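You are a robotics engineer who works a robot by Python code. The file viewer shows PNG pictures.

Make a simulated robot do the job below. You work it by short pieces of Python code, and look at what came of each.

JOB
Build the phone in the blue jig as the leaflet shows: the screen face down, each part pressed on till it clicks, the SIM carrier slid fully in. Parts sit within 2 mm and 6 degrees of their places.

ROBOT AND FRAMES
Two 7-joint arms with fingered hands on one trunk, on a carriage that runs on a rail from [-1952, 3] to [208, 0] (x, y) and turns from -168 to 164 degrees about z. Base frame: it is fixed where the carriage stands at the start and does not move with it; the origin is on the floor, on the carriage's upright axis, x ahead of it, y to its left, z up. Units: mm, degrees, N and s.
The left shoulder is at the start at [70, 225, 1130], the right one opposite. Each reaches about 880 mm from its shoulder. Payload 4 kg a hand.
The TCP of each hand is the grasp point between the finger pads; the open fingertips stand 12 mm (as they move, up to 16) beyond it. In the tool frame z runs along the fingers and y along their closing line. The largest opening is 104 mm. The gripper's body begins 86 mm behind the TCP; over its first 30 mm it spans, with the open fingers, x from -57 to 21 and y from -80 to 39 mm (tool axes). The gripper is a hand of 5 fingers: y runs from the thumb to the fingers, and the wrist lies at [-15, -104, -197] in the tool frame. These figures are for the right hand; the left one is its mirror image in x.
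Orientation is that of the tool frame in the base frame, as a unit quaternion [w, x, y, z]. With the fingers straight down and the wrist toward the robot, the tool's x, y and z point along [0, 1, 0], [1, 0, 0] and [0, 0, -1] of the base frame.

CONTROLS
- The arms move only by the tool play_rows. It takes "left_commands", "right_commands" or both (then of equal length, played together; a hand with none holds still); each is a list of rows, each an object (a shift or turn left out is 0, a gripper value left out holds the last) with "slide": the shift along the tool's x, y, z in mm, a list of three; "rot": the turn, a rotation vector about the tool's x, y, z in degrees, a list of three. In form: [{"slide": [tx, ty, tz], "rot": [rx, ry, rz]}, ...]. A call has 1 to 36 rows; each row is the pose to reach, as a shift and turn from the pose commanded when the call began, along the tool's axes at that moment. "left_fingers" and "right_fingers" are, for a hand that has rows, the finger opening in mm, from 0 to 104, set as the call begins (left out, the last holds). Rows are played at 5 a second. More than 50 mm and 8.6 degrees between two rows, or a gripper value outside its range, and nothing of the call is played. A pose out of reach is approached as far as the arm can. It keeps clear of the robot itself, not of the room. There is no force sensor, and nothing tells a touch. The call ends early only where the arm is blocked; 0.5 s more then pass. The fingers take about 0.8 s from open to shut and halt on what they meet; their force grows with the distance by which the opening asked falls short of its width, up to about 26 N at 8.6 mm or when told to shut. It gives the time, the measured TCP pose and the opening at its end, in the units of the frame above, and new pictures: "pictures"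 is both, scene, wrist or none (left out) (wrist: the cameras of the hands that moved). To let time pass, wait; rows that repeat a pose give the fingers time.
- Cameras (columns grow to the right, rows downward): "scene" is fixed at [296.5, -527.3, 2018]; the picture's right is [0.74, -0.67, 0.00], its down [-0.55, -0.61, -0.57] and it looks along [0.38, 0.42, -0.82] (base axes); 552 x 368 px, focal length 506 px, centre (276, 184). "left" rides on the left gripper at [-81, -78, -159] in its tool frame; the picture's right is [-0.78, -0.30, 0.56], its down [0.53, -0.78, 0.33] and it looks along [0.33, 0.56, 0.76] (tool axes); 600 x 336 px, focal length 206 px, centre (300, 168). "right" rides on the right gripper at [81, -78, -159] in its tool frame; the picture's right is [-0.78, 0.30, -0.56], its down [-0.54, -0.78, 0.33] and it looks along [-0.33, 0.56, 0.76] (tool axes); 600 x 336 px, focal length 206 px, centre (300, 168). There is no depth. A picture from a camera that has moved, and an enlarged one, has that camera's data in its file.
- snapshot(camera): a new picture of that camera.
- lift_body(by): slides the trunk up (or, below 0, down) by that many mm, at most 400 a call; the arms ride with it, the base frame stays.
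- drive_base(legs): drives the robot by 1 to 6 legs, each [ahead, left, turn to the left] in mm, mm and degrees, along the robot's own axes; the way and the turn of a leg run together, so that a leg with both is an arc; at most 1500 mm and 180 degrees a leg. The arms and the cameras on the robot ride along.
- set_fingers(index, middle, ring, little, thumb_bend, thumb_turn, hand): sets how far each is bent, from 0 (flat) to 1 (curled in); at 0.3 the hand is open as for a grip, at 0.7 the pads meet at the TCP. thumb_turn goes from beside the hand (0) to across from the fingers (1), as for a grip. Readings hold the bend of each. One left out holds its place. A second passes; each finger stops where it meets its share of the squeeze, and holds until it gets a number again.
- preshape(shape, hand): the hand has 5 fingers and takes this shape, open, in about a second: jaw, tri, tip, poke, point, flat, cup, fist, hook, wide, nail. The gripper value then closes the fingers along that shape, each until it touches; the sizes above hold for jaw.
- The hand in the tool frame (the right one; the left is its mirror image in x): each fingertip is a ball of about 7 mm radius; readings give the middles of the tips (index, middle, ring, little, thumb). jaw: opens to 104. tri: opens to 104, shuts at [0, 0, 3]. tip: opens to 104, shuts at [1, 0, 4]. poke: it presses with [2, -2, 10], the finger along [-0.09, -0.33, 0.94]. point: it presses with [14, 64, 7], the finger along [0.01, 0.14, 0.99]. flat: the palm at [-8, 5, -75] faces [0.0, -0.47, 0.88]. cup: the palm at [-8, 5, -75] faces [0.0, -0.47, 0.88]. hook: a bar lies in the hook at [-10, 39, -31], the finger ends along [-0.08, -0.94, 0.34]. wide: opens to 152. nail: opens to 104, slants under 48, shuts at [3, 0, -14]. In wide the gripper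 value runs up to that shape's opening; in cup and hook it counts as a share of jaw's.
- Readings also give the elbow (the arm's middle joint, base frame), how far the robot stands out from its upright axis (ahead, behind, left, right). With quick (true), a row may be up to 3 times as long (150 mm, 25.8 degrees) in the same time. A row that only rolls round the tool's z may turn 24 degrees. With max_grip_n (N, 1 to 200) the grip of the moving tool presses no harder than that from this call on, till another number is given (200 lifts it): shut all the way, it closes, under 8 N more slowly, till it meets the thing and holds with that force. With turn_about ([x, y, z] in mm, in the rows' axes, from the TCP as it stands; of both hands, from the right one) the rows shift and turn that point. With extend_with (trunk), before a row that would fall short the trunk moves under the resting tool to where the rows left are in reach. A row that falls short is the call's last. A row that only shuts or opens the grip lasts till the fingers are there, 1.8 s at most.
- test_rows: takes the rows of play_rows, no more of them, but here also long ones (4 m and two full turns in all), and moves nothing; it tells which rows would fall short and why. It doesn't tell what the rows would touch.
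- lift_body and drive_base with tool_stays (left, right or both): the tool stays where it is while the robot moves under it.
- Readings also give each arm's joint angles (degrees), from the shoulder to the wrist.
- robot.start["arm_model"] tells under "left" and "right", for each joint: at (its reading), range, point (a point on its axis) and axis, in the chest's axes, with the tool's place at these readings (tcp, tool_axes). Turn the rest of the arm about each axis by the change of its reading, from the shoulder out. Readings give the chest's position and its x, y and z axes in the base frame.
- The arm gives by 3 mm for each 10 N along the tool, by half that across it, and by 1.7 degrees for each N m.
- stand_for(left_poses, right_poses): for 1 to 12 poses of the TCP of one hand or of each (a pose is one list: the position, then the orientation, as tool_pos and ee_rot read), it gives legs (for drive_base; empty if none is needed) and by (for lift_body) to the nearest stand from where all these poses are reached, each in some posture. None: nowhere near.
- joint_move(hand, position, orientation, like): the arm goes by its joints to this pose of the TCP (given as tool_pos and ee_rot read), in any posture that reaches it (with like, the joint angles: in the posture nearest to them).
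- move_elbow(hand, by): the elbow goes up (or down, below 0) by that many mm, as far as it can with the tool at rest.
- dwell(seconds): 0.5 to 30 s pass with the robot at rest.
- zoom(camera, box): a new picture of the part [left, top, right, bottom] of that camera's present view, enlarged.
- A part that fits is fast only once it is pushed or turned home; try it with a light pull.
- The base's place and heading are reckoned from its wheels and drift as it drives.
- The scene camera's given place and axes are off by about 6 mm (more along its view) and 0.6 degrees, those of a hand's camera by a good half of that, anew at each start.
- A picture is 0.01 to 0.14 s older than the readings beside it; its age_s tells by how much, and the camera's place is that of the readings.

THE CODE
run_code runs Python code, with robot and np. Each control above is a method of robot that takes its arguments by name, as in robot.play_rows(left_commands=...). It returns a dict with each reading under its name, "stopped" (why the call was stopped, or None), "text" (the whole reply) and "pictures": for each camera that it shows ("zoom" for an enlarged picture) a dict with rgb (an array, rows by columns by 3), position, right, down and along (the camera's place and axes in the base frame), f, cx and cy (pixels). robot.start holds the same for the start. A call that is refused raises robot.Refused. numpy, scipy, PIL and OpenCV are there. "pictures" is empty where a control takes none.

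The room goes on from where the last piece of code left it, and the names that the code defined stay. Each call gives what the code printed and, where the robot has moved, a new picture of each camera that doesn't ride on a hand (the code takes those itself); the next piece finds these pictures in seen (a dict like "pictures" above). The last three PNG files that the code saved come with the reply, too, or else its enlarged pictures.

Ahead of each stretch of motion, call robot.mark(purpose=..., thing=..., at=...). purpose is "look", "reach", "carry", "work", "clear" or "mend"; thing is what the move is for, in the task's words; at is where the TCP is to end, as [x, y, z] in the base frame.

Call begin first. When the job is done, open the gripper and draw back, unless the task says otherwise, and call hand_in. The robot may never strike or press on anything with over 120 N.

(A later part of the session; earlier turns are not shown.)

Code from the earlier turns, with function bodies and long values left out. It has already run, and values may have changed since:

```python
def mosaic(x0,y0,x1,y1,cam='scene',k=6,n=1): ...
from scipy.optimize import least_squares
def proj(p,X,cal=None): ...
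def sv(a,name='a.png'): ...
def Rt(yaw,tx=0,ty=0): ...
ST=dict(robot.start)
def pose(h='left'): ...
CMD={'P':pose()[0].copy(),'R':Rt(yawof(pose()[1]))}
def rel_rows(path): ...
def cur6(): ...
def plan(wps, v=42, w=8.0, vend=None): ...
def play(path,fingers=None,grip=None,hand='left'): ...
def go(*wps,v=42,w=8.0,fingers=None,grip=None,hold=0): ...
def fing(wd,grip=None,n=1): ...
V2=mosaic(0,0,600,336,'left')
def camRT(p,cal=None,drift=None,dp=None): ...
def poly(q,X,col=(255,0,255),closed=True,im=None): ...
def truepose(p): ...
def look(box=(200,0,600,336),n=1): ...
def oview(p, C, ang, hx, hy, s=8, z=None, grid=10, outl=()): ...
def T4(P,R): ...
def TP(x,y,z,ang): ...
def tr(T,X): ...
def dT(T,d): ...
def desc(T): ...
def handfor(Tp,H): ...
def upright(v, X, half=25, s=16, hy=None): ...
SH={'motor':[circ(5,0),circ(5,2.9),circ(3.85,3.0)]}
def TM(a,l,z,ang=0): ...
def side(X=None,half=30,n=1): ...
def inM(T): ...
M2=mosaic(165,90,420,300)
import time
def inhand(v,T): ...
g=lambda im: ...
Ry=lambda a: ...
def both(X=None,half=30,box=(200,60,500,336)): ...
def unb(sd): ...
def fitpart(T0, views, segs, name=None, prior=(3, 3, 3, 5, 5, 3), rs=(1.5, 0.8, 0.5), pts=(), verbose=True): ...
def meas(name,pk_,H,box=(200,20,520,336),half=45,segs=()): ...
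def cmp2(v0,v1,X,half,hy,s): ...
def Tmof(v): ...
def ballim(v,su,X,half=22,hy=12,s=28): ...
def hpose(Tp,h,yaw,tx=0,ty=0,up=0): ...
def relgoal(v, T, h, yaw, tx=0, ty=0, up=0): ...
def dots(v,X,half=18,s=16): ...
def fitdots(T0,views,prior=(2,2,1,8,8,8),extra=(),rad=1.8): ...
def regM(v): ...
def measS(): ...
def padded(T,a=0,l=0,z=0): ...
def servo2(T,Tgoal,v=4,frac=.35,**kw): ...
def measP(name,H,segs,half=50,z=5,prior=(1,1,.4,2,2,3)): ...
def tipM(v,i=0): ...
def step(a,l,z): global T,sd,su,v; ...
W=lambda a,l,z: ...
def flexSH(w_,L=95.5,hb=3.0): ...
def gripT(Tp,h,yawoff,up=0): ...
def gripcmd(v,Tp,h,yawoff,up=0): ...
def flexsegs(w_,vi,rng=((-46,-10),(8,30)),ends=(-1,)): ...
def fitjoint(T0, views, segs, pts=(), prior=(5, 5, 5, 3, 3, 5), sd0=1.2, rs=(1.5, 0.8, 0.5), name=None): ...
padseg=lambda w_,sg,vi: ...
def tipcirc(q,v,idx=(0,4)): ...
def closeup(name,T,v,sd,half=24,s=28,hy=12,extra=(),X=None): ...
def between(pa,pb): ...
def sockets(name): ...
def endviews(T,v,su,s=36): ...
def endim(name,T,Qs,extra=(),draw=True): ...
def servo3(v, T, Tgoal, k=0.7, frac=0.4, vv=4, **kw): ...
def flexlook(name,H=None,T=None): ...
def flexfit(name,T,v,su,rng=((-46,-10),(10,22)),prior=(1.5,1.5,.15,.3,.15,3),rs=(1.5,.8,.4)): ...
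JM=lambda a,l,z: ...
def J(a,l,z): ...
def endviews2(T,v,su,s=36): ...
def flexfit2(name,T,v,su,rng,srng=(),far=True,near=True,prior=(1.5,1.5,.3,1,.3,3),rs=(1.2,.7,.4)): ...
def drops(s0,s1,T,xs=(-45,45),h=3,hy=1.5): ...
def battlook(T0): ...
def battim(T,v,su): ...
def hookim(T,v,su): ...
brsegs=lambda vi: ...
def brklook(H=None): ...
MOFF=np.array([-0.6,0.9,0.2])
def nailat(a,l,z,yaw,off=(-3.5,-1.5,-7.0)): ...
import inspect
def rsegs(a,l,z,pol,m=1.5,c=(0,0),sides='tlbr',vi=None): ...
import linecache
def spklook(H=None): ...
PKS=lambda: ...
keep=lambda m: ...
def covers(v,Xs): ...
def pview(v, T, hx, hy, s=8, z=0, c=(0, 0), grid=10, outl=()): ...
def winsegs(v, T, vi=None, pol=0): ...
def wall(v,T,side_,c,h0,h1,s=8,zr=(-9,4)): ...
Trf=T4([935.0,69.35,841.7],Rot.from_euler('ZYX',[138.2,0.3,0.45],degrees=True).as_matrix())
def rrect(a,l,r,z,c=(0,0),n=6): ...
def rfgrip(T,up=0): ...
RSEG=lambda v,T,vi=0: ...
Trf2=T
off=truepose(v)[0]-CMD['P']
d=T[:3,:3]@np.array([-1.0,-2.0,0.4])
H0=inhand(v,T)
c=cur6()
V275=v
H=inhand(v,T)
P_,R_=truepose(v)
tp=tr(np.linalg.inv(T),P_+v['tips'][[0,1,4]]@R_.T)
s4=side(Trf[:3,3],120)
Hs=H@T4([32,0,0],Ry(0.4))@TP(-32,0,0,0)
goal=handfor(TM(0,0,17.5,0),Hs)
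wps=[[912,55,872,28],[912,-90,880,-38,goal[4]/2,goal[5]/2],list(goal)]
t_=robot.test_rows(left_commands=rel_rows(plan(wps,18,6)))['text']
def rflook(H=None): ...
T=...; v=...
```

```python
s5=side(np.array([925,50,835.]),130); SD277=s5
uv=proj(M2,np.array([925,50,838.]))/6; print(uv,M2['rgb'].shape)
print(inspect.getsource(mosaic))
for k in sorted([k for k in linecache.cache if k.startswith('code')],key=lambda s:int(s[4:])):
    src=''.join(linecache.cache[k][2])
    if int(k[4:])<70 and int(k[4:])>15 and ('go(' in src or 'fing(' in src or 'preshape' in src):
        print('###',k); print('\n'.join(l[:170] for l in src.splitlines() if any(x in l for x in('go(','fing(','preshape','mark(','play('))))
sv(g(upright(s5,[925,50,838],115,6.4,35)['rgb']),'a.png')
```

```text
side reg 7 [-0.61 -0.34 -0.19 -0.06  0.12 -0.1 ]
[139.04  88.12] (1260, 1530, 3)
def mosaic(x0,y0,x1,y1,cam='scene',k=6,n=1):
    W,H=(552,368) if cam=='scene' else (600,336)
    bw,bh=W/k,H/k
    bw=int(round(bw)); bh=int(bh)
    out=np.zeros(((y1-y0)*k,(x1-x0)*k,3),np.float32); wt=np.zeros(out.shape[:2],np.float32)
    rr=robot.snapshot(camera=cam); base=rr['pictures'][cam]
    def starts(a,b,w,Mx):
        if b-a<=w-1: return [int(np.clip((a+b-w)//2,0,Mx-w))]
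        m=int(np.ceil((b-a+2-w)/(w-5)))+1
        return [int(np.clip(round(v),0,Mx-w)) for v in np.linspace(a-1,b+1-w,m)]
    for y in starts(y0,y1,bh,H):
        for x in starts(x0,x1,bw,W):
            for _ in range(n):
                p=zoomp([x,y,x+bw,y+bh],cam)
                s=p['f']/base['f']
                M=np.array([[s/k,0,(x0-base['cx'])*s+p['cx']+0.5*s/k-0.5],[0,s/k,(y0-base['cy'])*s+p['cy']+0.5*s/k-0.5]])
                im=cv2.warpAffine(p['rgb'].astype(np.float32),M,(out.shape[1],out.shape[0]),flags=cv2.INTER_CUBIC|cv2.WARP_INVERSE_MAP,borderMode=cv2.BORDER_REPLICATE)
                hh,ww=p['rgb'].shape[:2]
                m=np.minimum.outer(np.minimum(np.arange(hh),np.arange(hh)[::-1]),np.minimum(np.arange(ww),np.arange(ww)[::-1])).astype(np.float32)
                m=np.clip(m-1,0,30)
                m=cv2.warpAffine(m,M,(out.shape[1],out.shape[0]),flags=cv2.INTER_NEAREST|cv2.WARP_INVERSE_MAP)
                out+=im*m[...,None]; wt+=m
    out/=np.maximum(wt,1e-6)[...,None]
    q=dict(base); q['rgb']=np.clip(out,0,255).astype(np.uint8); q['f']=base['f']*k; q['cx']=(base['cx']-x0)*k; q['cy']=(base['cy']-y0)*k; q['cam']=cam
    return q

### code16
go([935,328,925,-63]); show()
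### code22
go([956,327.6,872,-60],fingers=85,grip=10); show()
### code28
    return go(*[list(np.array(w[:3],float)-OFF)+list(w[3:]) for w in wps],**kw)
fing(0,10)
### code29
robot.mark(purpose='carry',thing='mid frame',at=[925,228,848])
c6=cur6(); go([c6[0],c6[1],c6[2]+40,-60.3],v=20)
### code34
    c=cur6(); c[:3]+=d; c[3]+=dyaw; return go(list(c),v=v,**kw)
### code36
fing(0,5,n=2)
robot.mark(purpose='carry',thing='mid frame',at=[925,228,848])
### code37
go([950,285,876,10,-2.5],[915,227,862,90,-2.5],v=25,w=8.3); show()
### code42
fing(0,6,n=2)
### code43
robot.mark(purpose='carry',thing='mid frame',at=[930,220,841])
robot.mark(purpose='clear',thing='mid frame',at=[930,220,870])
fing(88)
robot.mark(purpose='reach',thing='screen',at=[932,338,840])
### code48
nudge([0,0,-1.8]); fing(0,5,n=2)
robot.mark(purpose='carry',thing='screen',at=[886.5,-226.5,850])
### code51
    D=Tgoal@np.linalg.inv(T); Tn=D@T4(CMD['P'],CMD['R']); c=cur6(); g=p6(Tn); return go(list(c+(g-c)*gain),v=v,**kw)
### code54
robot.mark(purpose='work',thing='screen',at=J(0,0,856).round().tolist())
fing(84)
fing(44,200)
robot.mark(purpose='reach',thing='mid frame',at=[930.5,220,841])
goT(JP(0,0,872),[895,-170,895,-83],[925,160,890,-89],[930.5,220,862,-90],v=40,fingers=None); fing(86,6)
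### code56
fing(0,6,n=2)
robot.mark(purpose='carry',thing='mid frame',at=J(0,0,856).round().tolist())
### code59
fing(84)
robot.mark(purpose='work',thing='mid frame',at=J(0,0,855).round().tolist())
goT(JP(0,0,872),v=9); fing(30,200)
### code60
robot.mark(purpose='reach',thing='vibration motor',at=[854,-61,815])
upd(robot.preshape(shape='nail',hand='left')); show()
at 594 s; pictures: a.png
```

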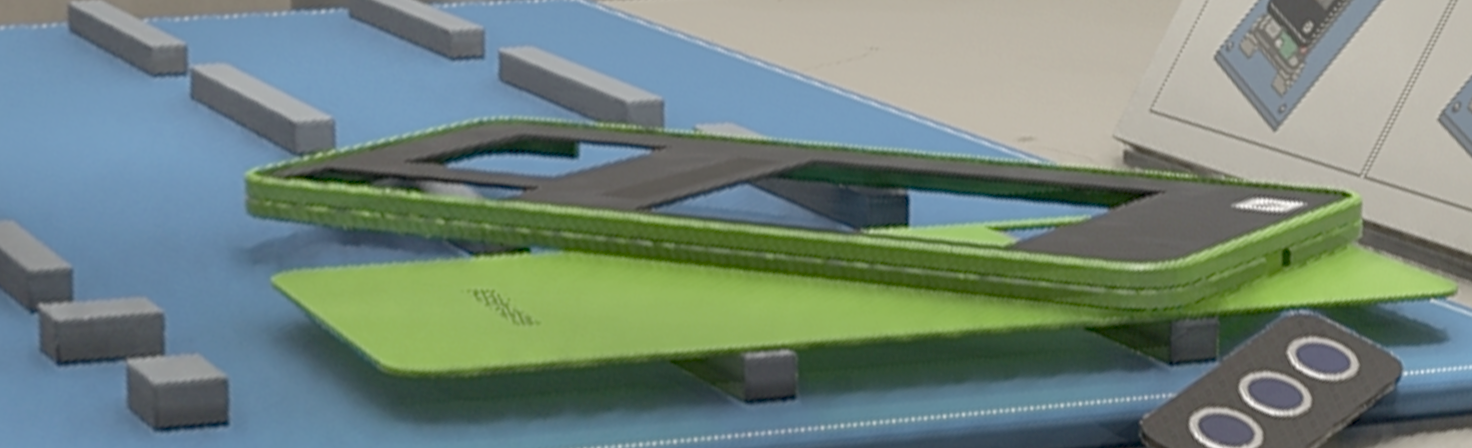

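```python
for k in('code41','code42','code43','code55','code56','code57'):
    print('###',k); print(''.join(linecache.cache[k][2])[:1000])
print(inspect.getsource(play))
ms=mosaic(255,140,365,230,'scene',n=2); ms['dp']=M2.get('dp',np.zeros(6)).copy() if 'dp' in M2 else np.zeros(6); print(M2.keys(),ms['dp'],camRT(ms)[1],camRT(M2)[1]); MS277=ms
sv(g(oview(ms,[925,50,841.5],90,110,110,6,grid=20,outl=[tr(Trf2,SH['rear'][0])])),'a.png')
```

```text
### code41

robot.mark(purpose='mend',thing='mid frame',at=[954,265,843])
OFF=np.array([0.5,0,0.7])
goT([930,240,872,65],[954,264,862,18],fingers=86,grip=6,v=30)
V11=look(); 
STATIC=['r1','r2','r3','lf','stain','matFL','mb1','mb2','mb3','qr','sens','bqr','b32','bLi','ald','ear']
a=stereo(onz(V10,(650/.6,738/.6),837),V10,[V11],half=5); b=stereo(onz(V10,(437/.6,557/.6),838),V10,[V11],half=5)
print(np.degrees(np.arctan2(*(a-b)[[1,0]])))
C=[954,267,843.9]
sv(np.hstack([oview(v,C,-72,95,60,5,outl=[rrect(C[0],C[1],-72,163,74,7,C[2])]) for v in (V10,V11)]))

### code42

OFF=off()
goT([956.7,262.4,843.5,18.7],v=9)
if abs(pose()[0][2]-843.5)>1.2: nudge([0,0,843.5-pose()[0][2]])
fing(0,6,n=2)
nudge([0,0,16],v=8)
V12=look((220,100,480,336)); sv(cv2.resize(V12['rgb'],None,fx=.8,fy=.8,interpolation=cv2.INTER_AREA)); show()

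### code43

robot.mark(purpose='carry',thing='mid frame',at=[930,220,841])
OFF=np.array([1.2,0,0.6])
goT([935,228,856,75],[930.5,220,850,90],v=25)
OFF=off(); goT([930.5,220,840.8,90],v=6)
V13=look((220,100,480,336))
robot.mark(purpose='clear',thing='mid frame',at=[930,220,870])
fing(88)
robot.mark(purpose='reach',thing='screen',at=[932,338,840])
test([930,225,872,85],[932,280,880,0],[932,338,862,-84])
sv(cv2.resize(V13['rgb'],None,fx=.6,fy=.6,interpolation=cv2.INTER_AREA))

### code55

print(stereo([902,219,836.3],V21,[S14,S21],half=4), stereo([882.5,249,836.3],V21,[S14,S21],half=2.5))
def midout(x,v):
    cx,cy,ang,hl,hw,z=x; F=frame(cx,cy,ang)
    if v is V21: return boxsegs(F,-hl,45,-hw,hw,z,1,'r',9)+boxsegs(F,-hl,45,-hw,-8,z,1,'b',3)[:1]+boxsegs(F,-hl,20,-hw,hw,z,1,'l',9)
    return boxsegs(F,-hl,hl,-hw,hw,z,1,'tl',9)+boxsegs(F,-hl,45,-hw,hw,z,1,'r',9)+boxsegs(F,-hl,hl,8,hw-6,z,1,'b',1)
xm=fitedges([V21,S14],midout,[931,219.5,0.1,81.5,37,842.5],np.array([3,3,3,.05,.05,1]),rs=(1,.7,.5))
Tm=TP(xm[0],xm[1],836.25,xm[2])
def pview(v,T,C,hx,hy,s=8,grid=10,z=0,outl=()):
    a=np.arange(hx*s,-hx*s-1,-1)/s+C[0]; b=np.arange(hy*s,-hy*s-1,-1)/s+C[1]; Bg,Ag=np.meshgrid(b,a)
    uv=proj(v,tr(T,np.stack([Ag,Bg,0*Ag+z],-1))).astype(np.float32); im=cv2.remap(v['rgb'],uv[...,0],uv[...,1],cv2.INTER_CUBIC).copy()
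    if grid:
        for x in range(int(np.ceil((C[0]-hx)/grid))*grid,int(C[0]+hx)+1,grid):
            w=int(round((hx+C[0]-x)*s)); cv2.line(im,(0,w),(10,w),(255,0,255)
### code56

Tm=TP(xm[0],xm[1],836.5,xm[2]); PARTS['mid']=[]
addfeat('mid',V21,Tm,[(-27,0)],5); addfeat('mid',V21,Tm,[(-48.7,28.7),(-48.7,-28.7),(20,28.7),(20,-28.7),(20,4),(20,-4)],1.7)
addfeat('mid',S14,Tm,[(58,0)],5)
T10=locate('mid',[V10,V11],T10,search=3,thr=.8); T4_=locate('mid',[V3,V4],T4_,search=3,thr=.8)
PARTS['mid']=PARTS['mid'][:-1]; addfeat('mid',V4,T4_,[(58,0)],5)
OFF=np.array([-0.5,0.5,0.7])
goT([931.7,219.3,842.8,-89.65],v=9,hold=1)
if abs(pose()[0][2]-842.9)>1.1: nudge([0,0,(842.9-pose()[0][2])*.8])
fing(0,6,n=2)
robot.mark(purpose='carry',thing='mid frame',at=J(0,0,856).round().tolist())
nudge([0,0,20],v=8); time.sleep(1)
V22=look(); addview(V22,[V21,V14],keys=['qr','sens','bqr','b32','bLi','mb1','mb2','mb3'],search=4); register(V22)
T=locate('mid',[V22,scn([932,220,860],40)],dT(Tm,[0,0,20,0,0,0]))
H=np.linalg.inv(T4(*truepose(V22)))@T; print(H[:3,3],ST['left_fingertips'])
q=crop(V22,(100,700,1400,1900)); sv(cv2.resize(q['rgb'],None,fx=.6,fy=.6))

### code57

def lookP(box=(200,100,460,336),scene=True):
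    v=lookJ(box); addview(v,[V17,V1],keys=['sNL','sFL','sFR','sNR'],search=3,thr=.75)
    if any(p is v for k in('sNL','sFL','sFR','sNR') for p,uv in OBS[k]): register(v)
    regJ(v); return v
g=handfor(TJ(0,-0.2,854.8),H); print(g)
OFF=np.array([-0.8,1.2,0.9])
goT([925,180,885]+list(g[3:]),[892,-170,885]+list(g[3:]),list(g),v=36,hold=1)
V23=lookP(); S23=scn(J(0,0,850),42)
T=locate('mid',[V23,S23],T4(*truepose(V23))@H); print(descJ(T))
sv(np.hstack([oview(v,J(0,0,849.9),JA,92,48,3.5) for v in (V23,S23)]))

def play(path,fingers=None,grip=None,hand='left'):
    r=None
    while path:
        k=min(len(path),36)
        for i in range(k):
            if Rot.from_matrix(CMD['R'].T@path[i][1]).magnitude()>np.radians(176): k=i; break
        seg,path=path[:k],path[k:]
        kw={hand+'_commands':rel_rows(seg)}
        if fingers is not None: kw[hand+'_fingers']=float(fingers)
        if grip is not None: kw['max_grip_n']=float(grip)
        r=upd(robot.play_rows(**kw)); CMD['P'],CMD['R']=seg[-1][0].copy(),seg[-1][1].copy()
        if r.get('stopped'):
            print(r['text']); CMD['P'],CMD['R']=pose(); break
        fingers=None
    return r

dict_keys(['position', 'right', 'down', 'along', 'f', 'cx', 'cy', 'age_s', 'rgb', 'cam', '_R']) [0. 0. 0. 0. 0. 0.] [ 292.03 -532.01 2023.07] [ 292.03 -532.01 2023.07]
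at 594 s; pictures: a.png
```

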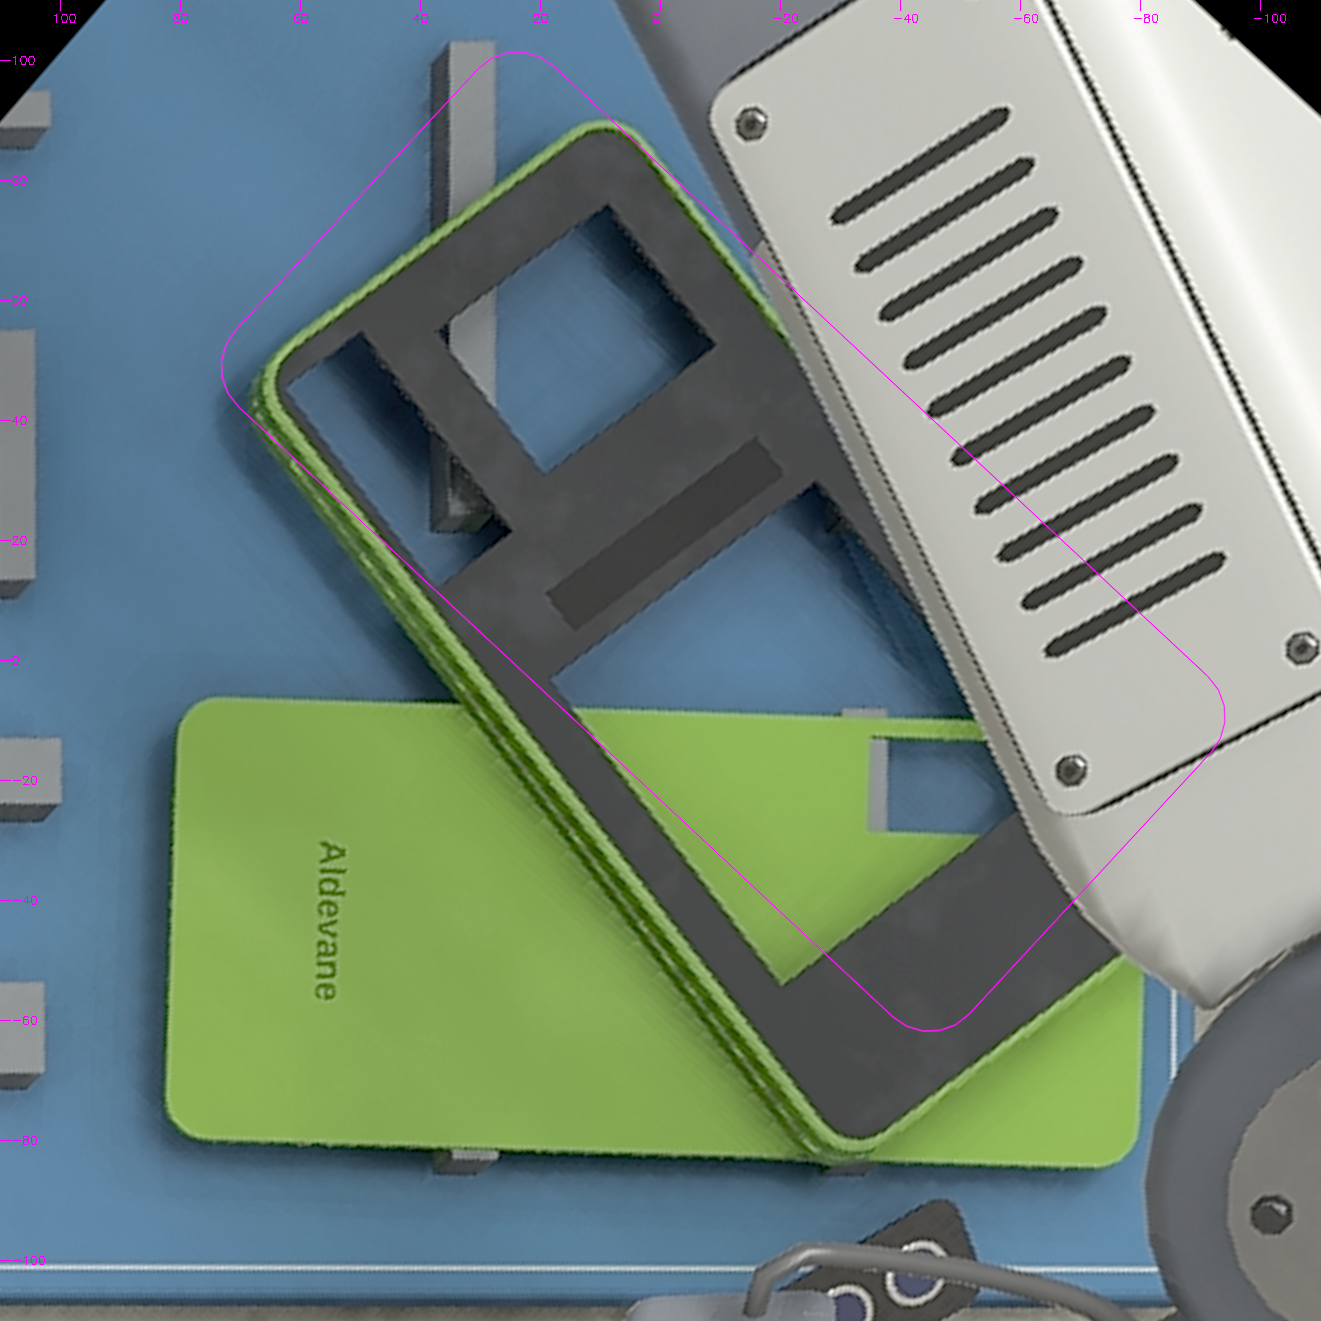

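```python
qs=oview(ms,[925,50,841.5],90,110,110,6,grid=0)
W2=lambda u,v_:np.array([925+(u-660)/6,50+(660-v_)/6])
obs=[((12,28),(551,679)),((12,-28),(818,481)),((-52,28),(782,987)),((70,-28),(608,204)),((40,-28),(716,346)),((40,8),(546,473)),((35.5,18),(511,531)),((77.5,18),(362,331))]
s=least_squares(lambda x:np.concatenate([tr(TP(x[0],x[1],0,x[2]),[*p,0])[:2]-W2(*u) for p,u in obs]),[937,55,127]); print(s.x,abs(s.fun).max())
Trf3=TP(s.x[0],s.x[1],841.7,s.x[2])
Xc_=np.array([-2,0,0]); 
for dy in(0,29):
    T_=dT(Trf3,np.array([0,dy,0,0,0,0.])); print(dy,[tr(T_,p)[:2].round(1) for p in([-2,49,0],[-11,-50,0],[7,-50,0],[-83.5,-39,0])])
# risers and cover from earlier views
sv(np.hstack([g(oview(V2,[930,70,835],90,100,100,3.6,grid=20,outl=[tr(Trf3,SH['rear'][0])])),g(oview(V275,[930,70,835],90,100,100,3.6,grid=20))]),'a.png')
q=upright(s5,[925,50,838],115,6.4,35); q['rgb']=g(q['rgb'])
for o in SH['rear']: poly(q,tr(Trf3,o),(255,0,255))
sv(q['rgb'],'b.png')
```

```text
[936.24  53.75 127.01] 0.49897306075428105
0 [array([898.3,  22.7]), array([982.8,  75.1]), array([972. ,  89.4]), array([1017.6,   10.5])]
29 [array([898.3,  51.7]), array([982.8, 104.1]), array([972. , 118.4]), array([1017.6,   39.5])]
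at 594 s; pictures: a.png, b.png
```

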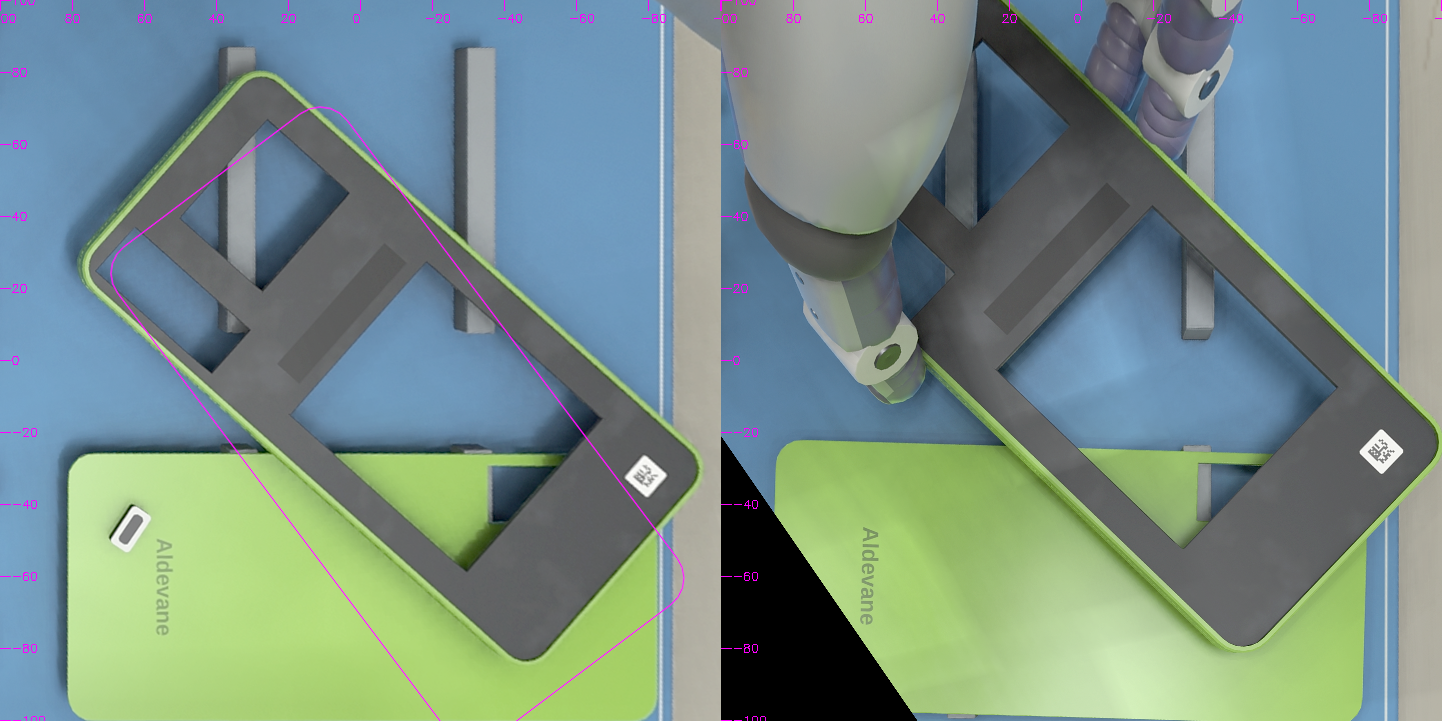

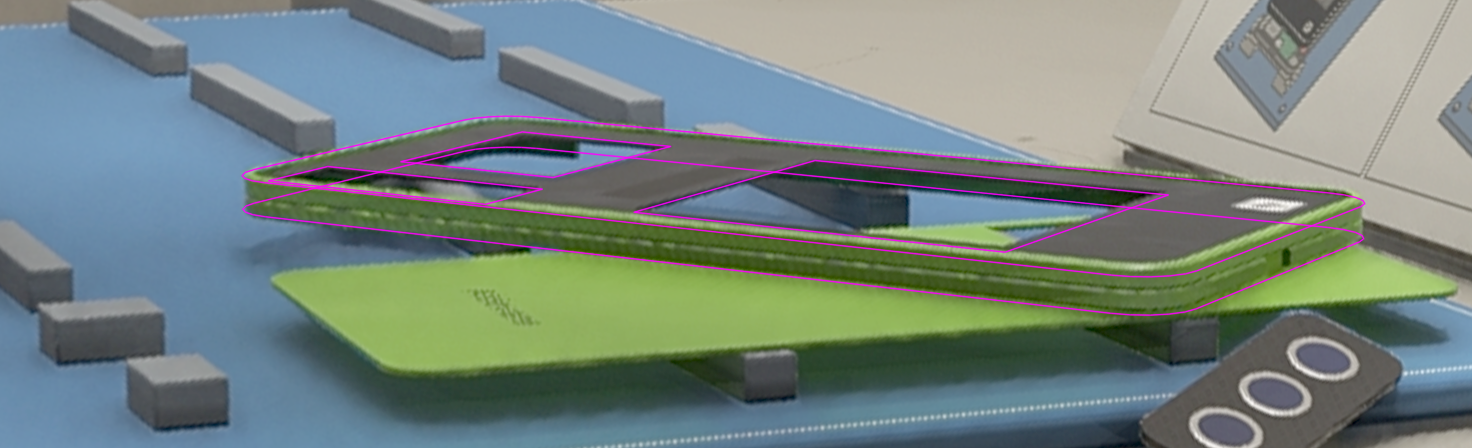

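```python
def rfgrip(T,X=-4,z=-3.0,up=0):
    yaw=desc(T)[3]-90; return np.r_[tr(T,[X,0,z])-Rt(yaw)@(np.array([-0.3,-0.6,4.0])+[0,0,up]),yaw,0,0]
p=rfgrip(Trf3,up=15); p[:3]-=[0,1.0,0]; print(p)
robot.mark(purpose='mend',thing='rear frame',at=[float(x) for x in rfgrip(Trf3,up=5)[:3]])
go([921,-200,884,-72],v=25,w=8)
go([932,-40,884,-5],list(p+[0,-2,8,-1,0,0]),list(p),v=34,w=8,fingers=88,grip=6,hold=1)
time.sleep(1); v=look((120,0,600,336)); V277=v; s4=side(Trf3[:3,3],120); SD278=s4; print(v['w'],v['tips'][[0,1,4]],ST['left_joint angles'])
v['dp']=np.r_[CMD['P']+[0,1.0,0]-truepose(v)[0],0,0,0]
T=fitjoint(Trf3,[v],RSEG(v,Trf3),sd0=2.5,prior=(.05,.05,.05,.3,.3,.8),rs=(3,1.5,.8,.5)); print(truepose(v)[0]-CMD['P'],pose()[0]-CMD['P'])
P_,R_=truepose(v); print(tr(np.linalg.inv(T),P_+v['tips'][[0,1,4]]@R_.T))
sv(np.vstack([closeup('rear',T,v,s4,half=100,s=7,hy=55,X=tr(T,[-10,0,0]))[:770],closeup('rear',T,v,s4,half=70,s=10,hy=25,X=tr(T,[0,0,3]))[500:]]),'a.png')
```

```text
[938.94  50.15 857.7   37.01   0.     0.  ]
t 594.9 at [ 921.  -198.8  884. ] err [0.  1.2 0. ] rot err [-0.11 -0.02  0.06] w 0.0
t 598.3 at [938.5  51.5 857.2] err [-0.44  1.35 -0.5 ] rot err [-0.31 -0.1   0.12] w 86.3
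side reg 7 [-0.75 -0.47 -0.18 -0.06  0.11 -0.13]
86.3 [[ -9.1  51.2   4. ]
 [  8.5  50.5   3.3]
 [  0.2 -52.1   2.6]] [102.9, 60.2, -121.8, 92.2, 59.3, -80.4, 112.4]
joint e [ 0.87 -0.66  1.29] rms 0.51 [936.24  53.75 841.7  126.9    0.18  -0.33] h [ 4.84 -0.86 17.27]
[0.87 0.34 1.29] [-0.44  1.35 -0.5 ]
[[-13.7  -52.21  12.91]
 [  3.89 -51.44  13.57]
 [ -4.82  51.11  15.06]]
at 598 s; pictures: scene, a.png
```

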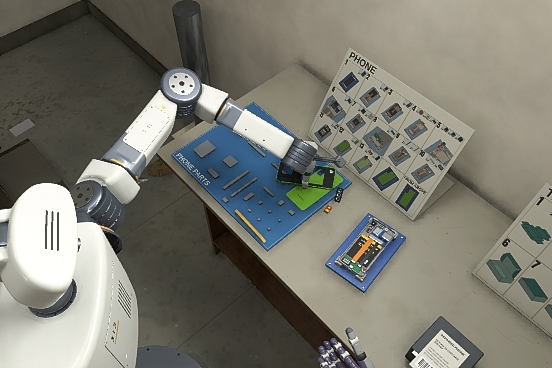

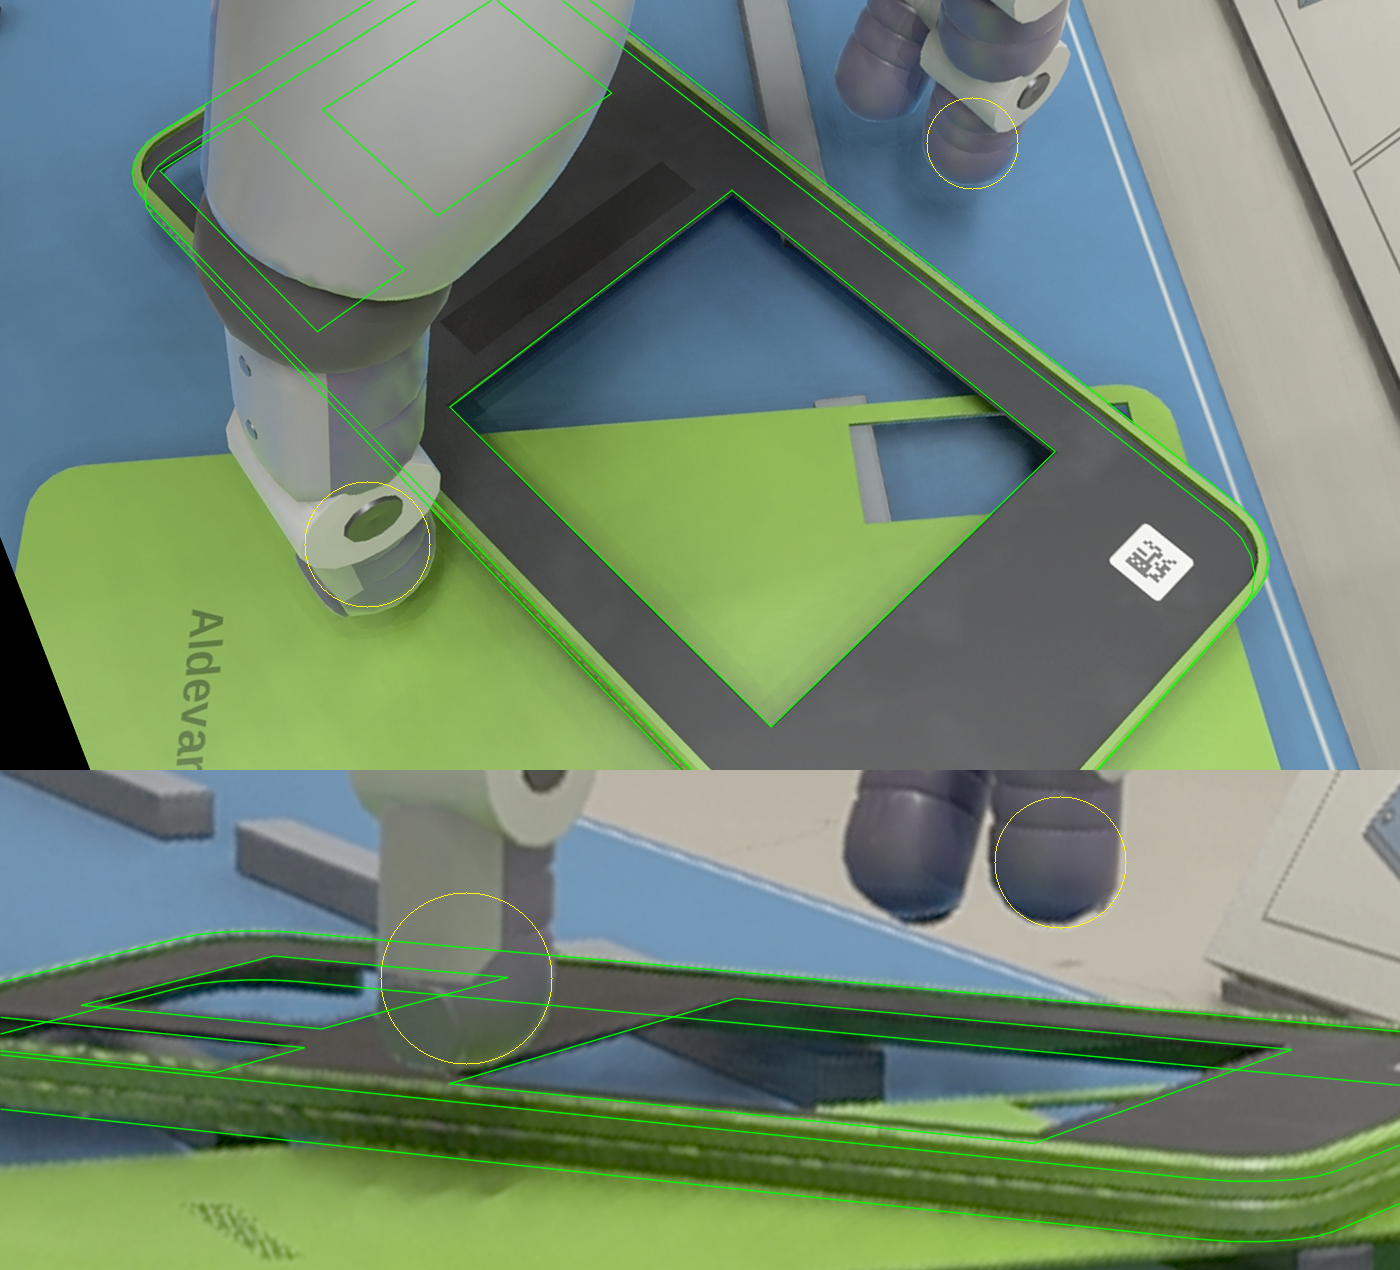

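```python
Trf4=T; off=truepose(v)[0]-CMD['P']
c=cur6(); d=T[:3,:3]@np.array([0.5,-0.8,0]); d[2]=-11.4
go(list(c+np.r_[d*[1,1,.55],0,0,0]),list(c+np.r_[d,0,0,0]),v=4,fingers=84,grip=3,hold=1)
def rfm(T0,pr=(.05,.05,.05,.3,.3,.8),sd0=2.5,rs=(2,1,.5)):
    time.sleep(1); v=look((120,0,600,336)); print(v['w'],v['tips'][[0,1,4]].tolist())
    v['dp']=np.r_[CMD['P']+off-truepose(v)[0],0,0,0]
    T=fitjoint(T0,[v],RSEG(v,T0),sd0=sd0,prior=pr,rs=rs); print('off',truepose(v)[0]-CMD['P'],pose()[0]-CMD['P'])
    P_,R_=truepose(v); print(tr(np.linalg.inv(T),P_+v['tips'][[0,1,4]]@R_.T).round(1).tolist())
    s4=side(T[:3,3],120)
    sv(np.vstack([closeup('rear',T,v,s4,half=100,s=7,hy=55,X=tr(T,[-10,0,0]))[:770],closeup('rear',T,v,s4,half=70,s=10,hy=25,X=tr(T,[0,0,-3]))[500:]]),'a.png')
    return v,s4,T
v,s4,T=rfm(Trf4); V278=v
```

```text
t 599.8 at [938.5  50.9 846.8] err [-0.78 -0.13  0.5 ] rot err [-0.31 -0.1  -0.08] w 84.8
84.8 [[-9.3, 48.9, 3.9], [8.7, 49.0, 4.6], [0.1, -50.0, 2.8]]
joint e [-1.4   0.54 -0.37] rms 0.47 [936.24  53.75 841.7  126.85   0.09  -0.12] h [ 3.   -0.9   5.51]
off [-0.54  0.88  0.92] [-0.78 -0.13  0.5 ]
[[-12.2, -49.8, 1.5], [5.8, -49.9, 0.7], [-3.0, 49.1, 2.9]]
side reg 7 [-0.81 -0.24 -0.31 -0.05  0.11 -0.09]
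at 600 s; pictures: scene, a.png
```

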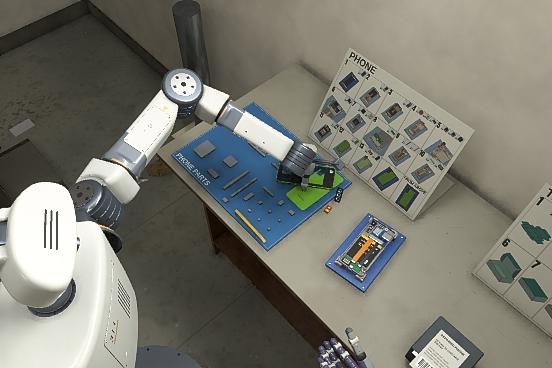

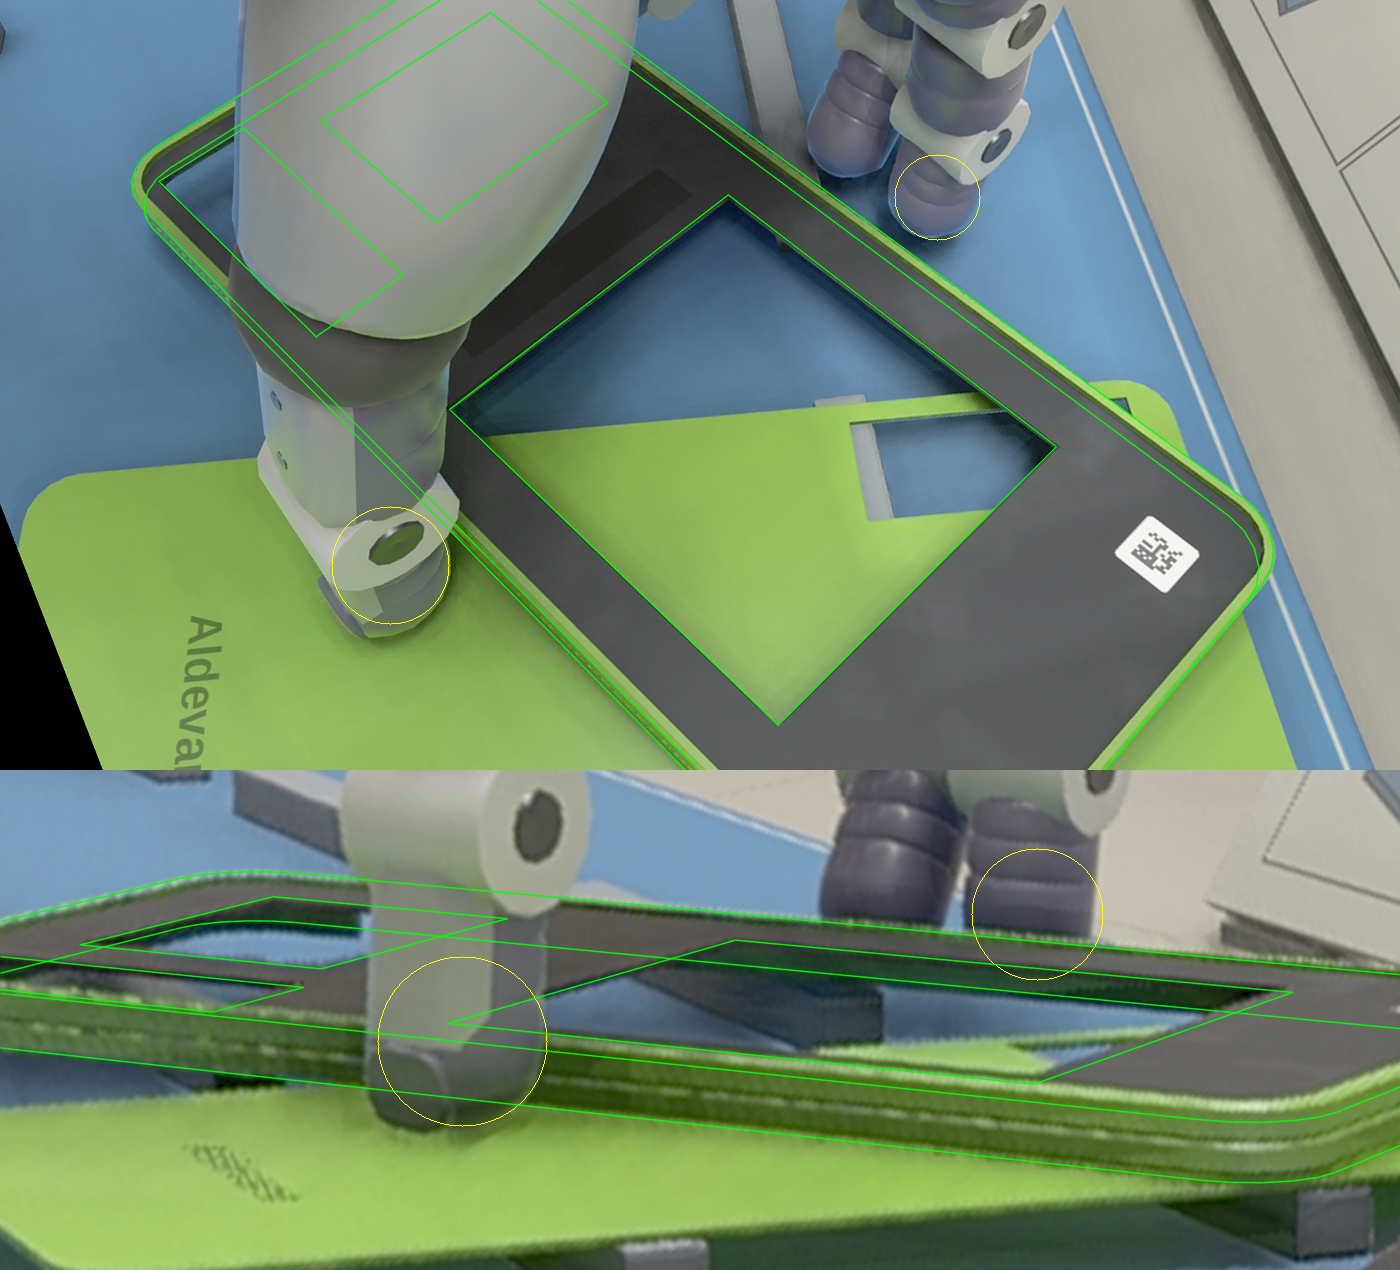

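```python
Trf5=T; off=truepose(v)[0]-CMD['P']
c=cur6(); go(list(c+[0.2,0.2,0.4,0,0,0]),v=2,fingers=73,grip=3,hold=3)
H=inhand(v,T)
c=cur6(); go(list(c+[6,34,0,0,0,0]),v=5,hold=1)
v,s4,T=rfm(dT(Trf5,np.array([6.2,34.2,0,0,0,0.])),pr=(5,5,2,2,2,4),sd0=.2,rs=(5,3,1.5,.8,.5)); V279=v
```

```text
t 601.4 at [937.8  51.5 846.9] err [-1.68  0.27  0.2 ] rot err [-0.2  -0.15 -0.08] w 73.0
t 603.3 at [944.3  84.9 848.1] err [-1.18 -0.33  1.4 ] rot err [-0.31 -0.1  -0.08] w 74.2
74.2 [[-8.8, 45.3, 4.1], [8.4, 44.2, 4.5], [-0.5, -43.9, 3.3]]
joint e [-0.   -0.    0.01] rms 0.49 [944.43  88.76 840.89 127.2   -0.06  -0.75] h [2.46 1.19 6.73]
off [-0.54  0.88  0.93] [-1.18 -0.33  1.4 ]
[[-11.5, -44.1, 2.0], [5.7, -43.1, 1.6], [-2.7, 45.0, 4.1]]
side reg 7 [-0.88 -0.29 -0.07 -0.06  0.1  -0.11]
at 603 s; pictures: scene, a.png
```

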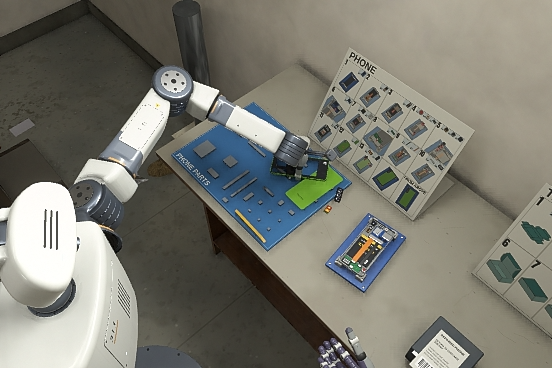

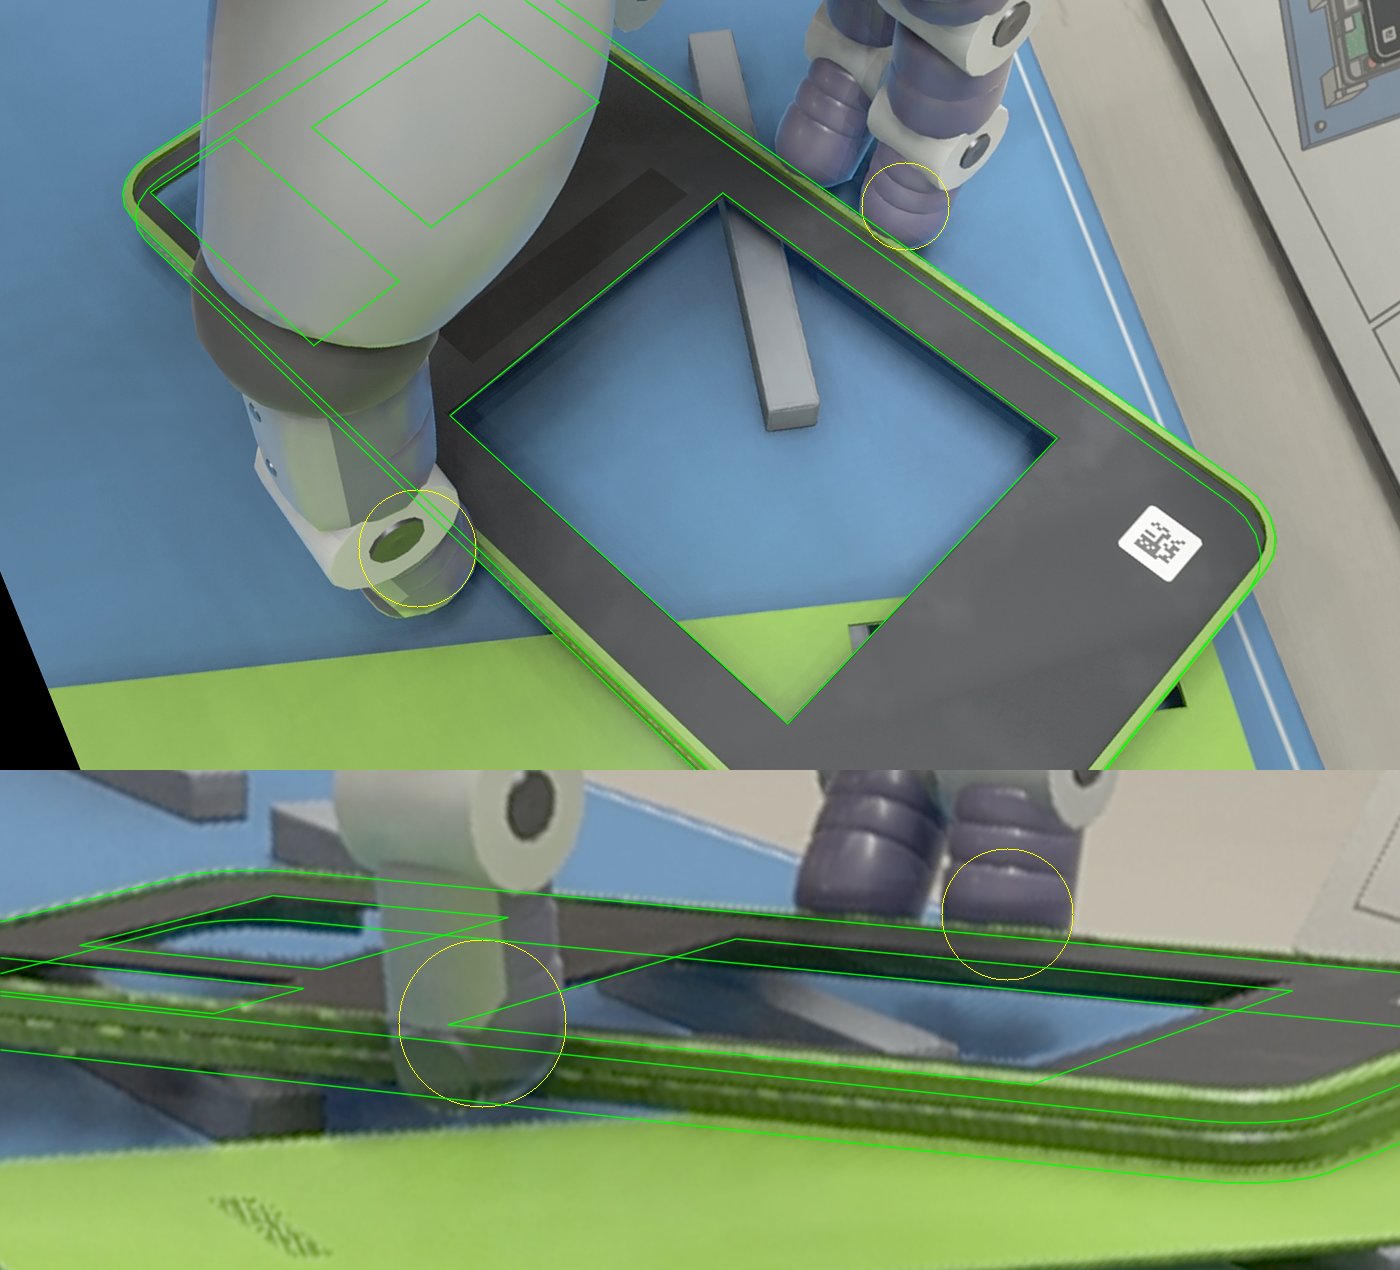

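```python
Trf6=T
fing(83,6,n=2)
c=cur6(); d=T[:3,:3]@np.array([0,-0.6,0]); d[2]=-5.6
go(list(c+np.r_[d,0,0,0]),v=2.5,hold=1)
v,s4,T=rfm(Trf6,pr=(3,3,2,2,2,4),sd0=.2,rs=(3,1.5,.8,.5)); V280=v; SD280=s4
```

```text
w 82.8 [[-9.4, 49.2, 4.0], [9.2, 48.2, 3.1], [25.7, -6.8, -55.4], [37.0, -7.4, -63.1], [-0.3, -50.0, 2.7]] [-1.08 -0.43  1.1 ]
t 605.9 at [944.8  86.3 840.5] err [-1.16  0.71 -0.6 ] rot err [-0.2  -0.15 -0.08] w 82.8
82.8 [[-9.4, 49.2, 4.0], [9.2, 48.2, 3.1], [-0.3, -50.0, 2.7]]
joint e [ 0.    0.   -0.01] rms 0.44 [944.05  88.55 841.57 127.37  -0.18  -0.1 ] h [2.48 0.14 0.44]
off [-0.53  0.89  0.92] [-1.16  0.71 -0.6 ]
[[-12.3, -49.0, -3.6], [6.3, -48.1, -2.8], [-2.4, 50.2, -2.2]]
side reg 7 [-0.76 -0.36 -0.04 -0.06  0.11 -0.1 ]
at 606 s; pictures: scene, a.png
```

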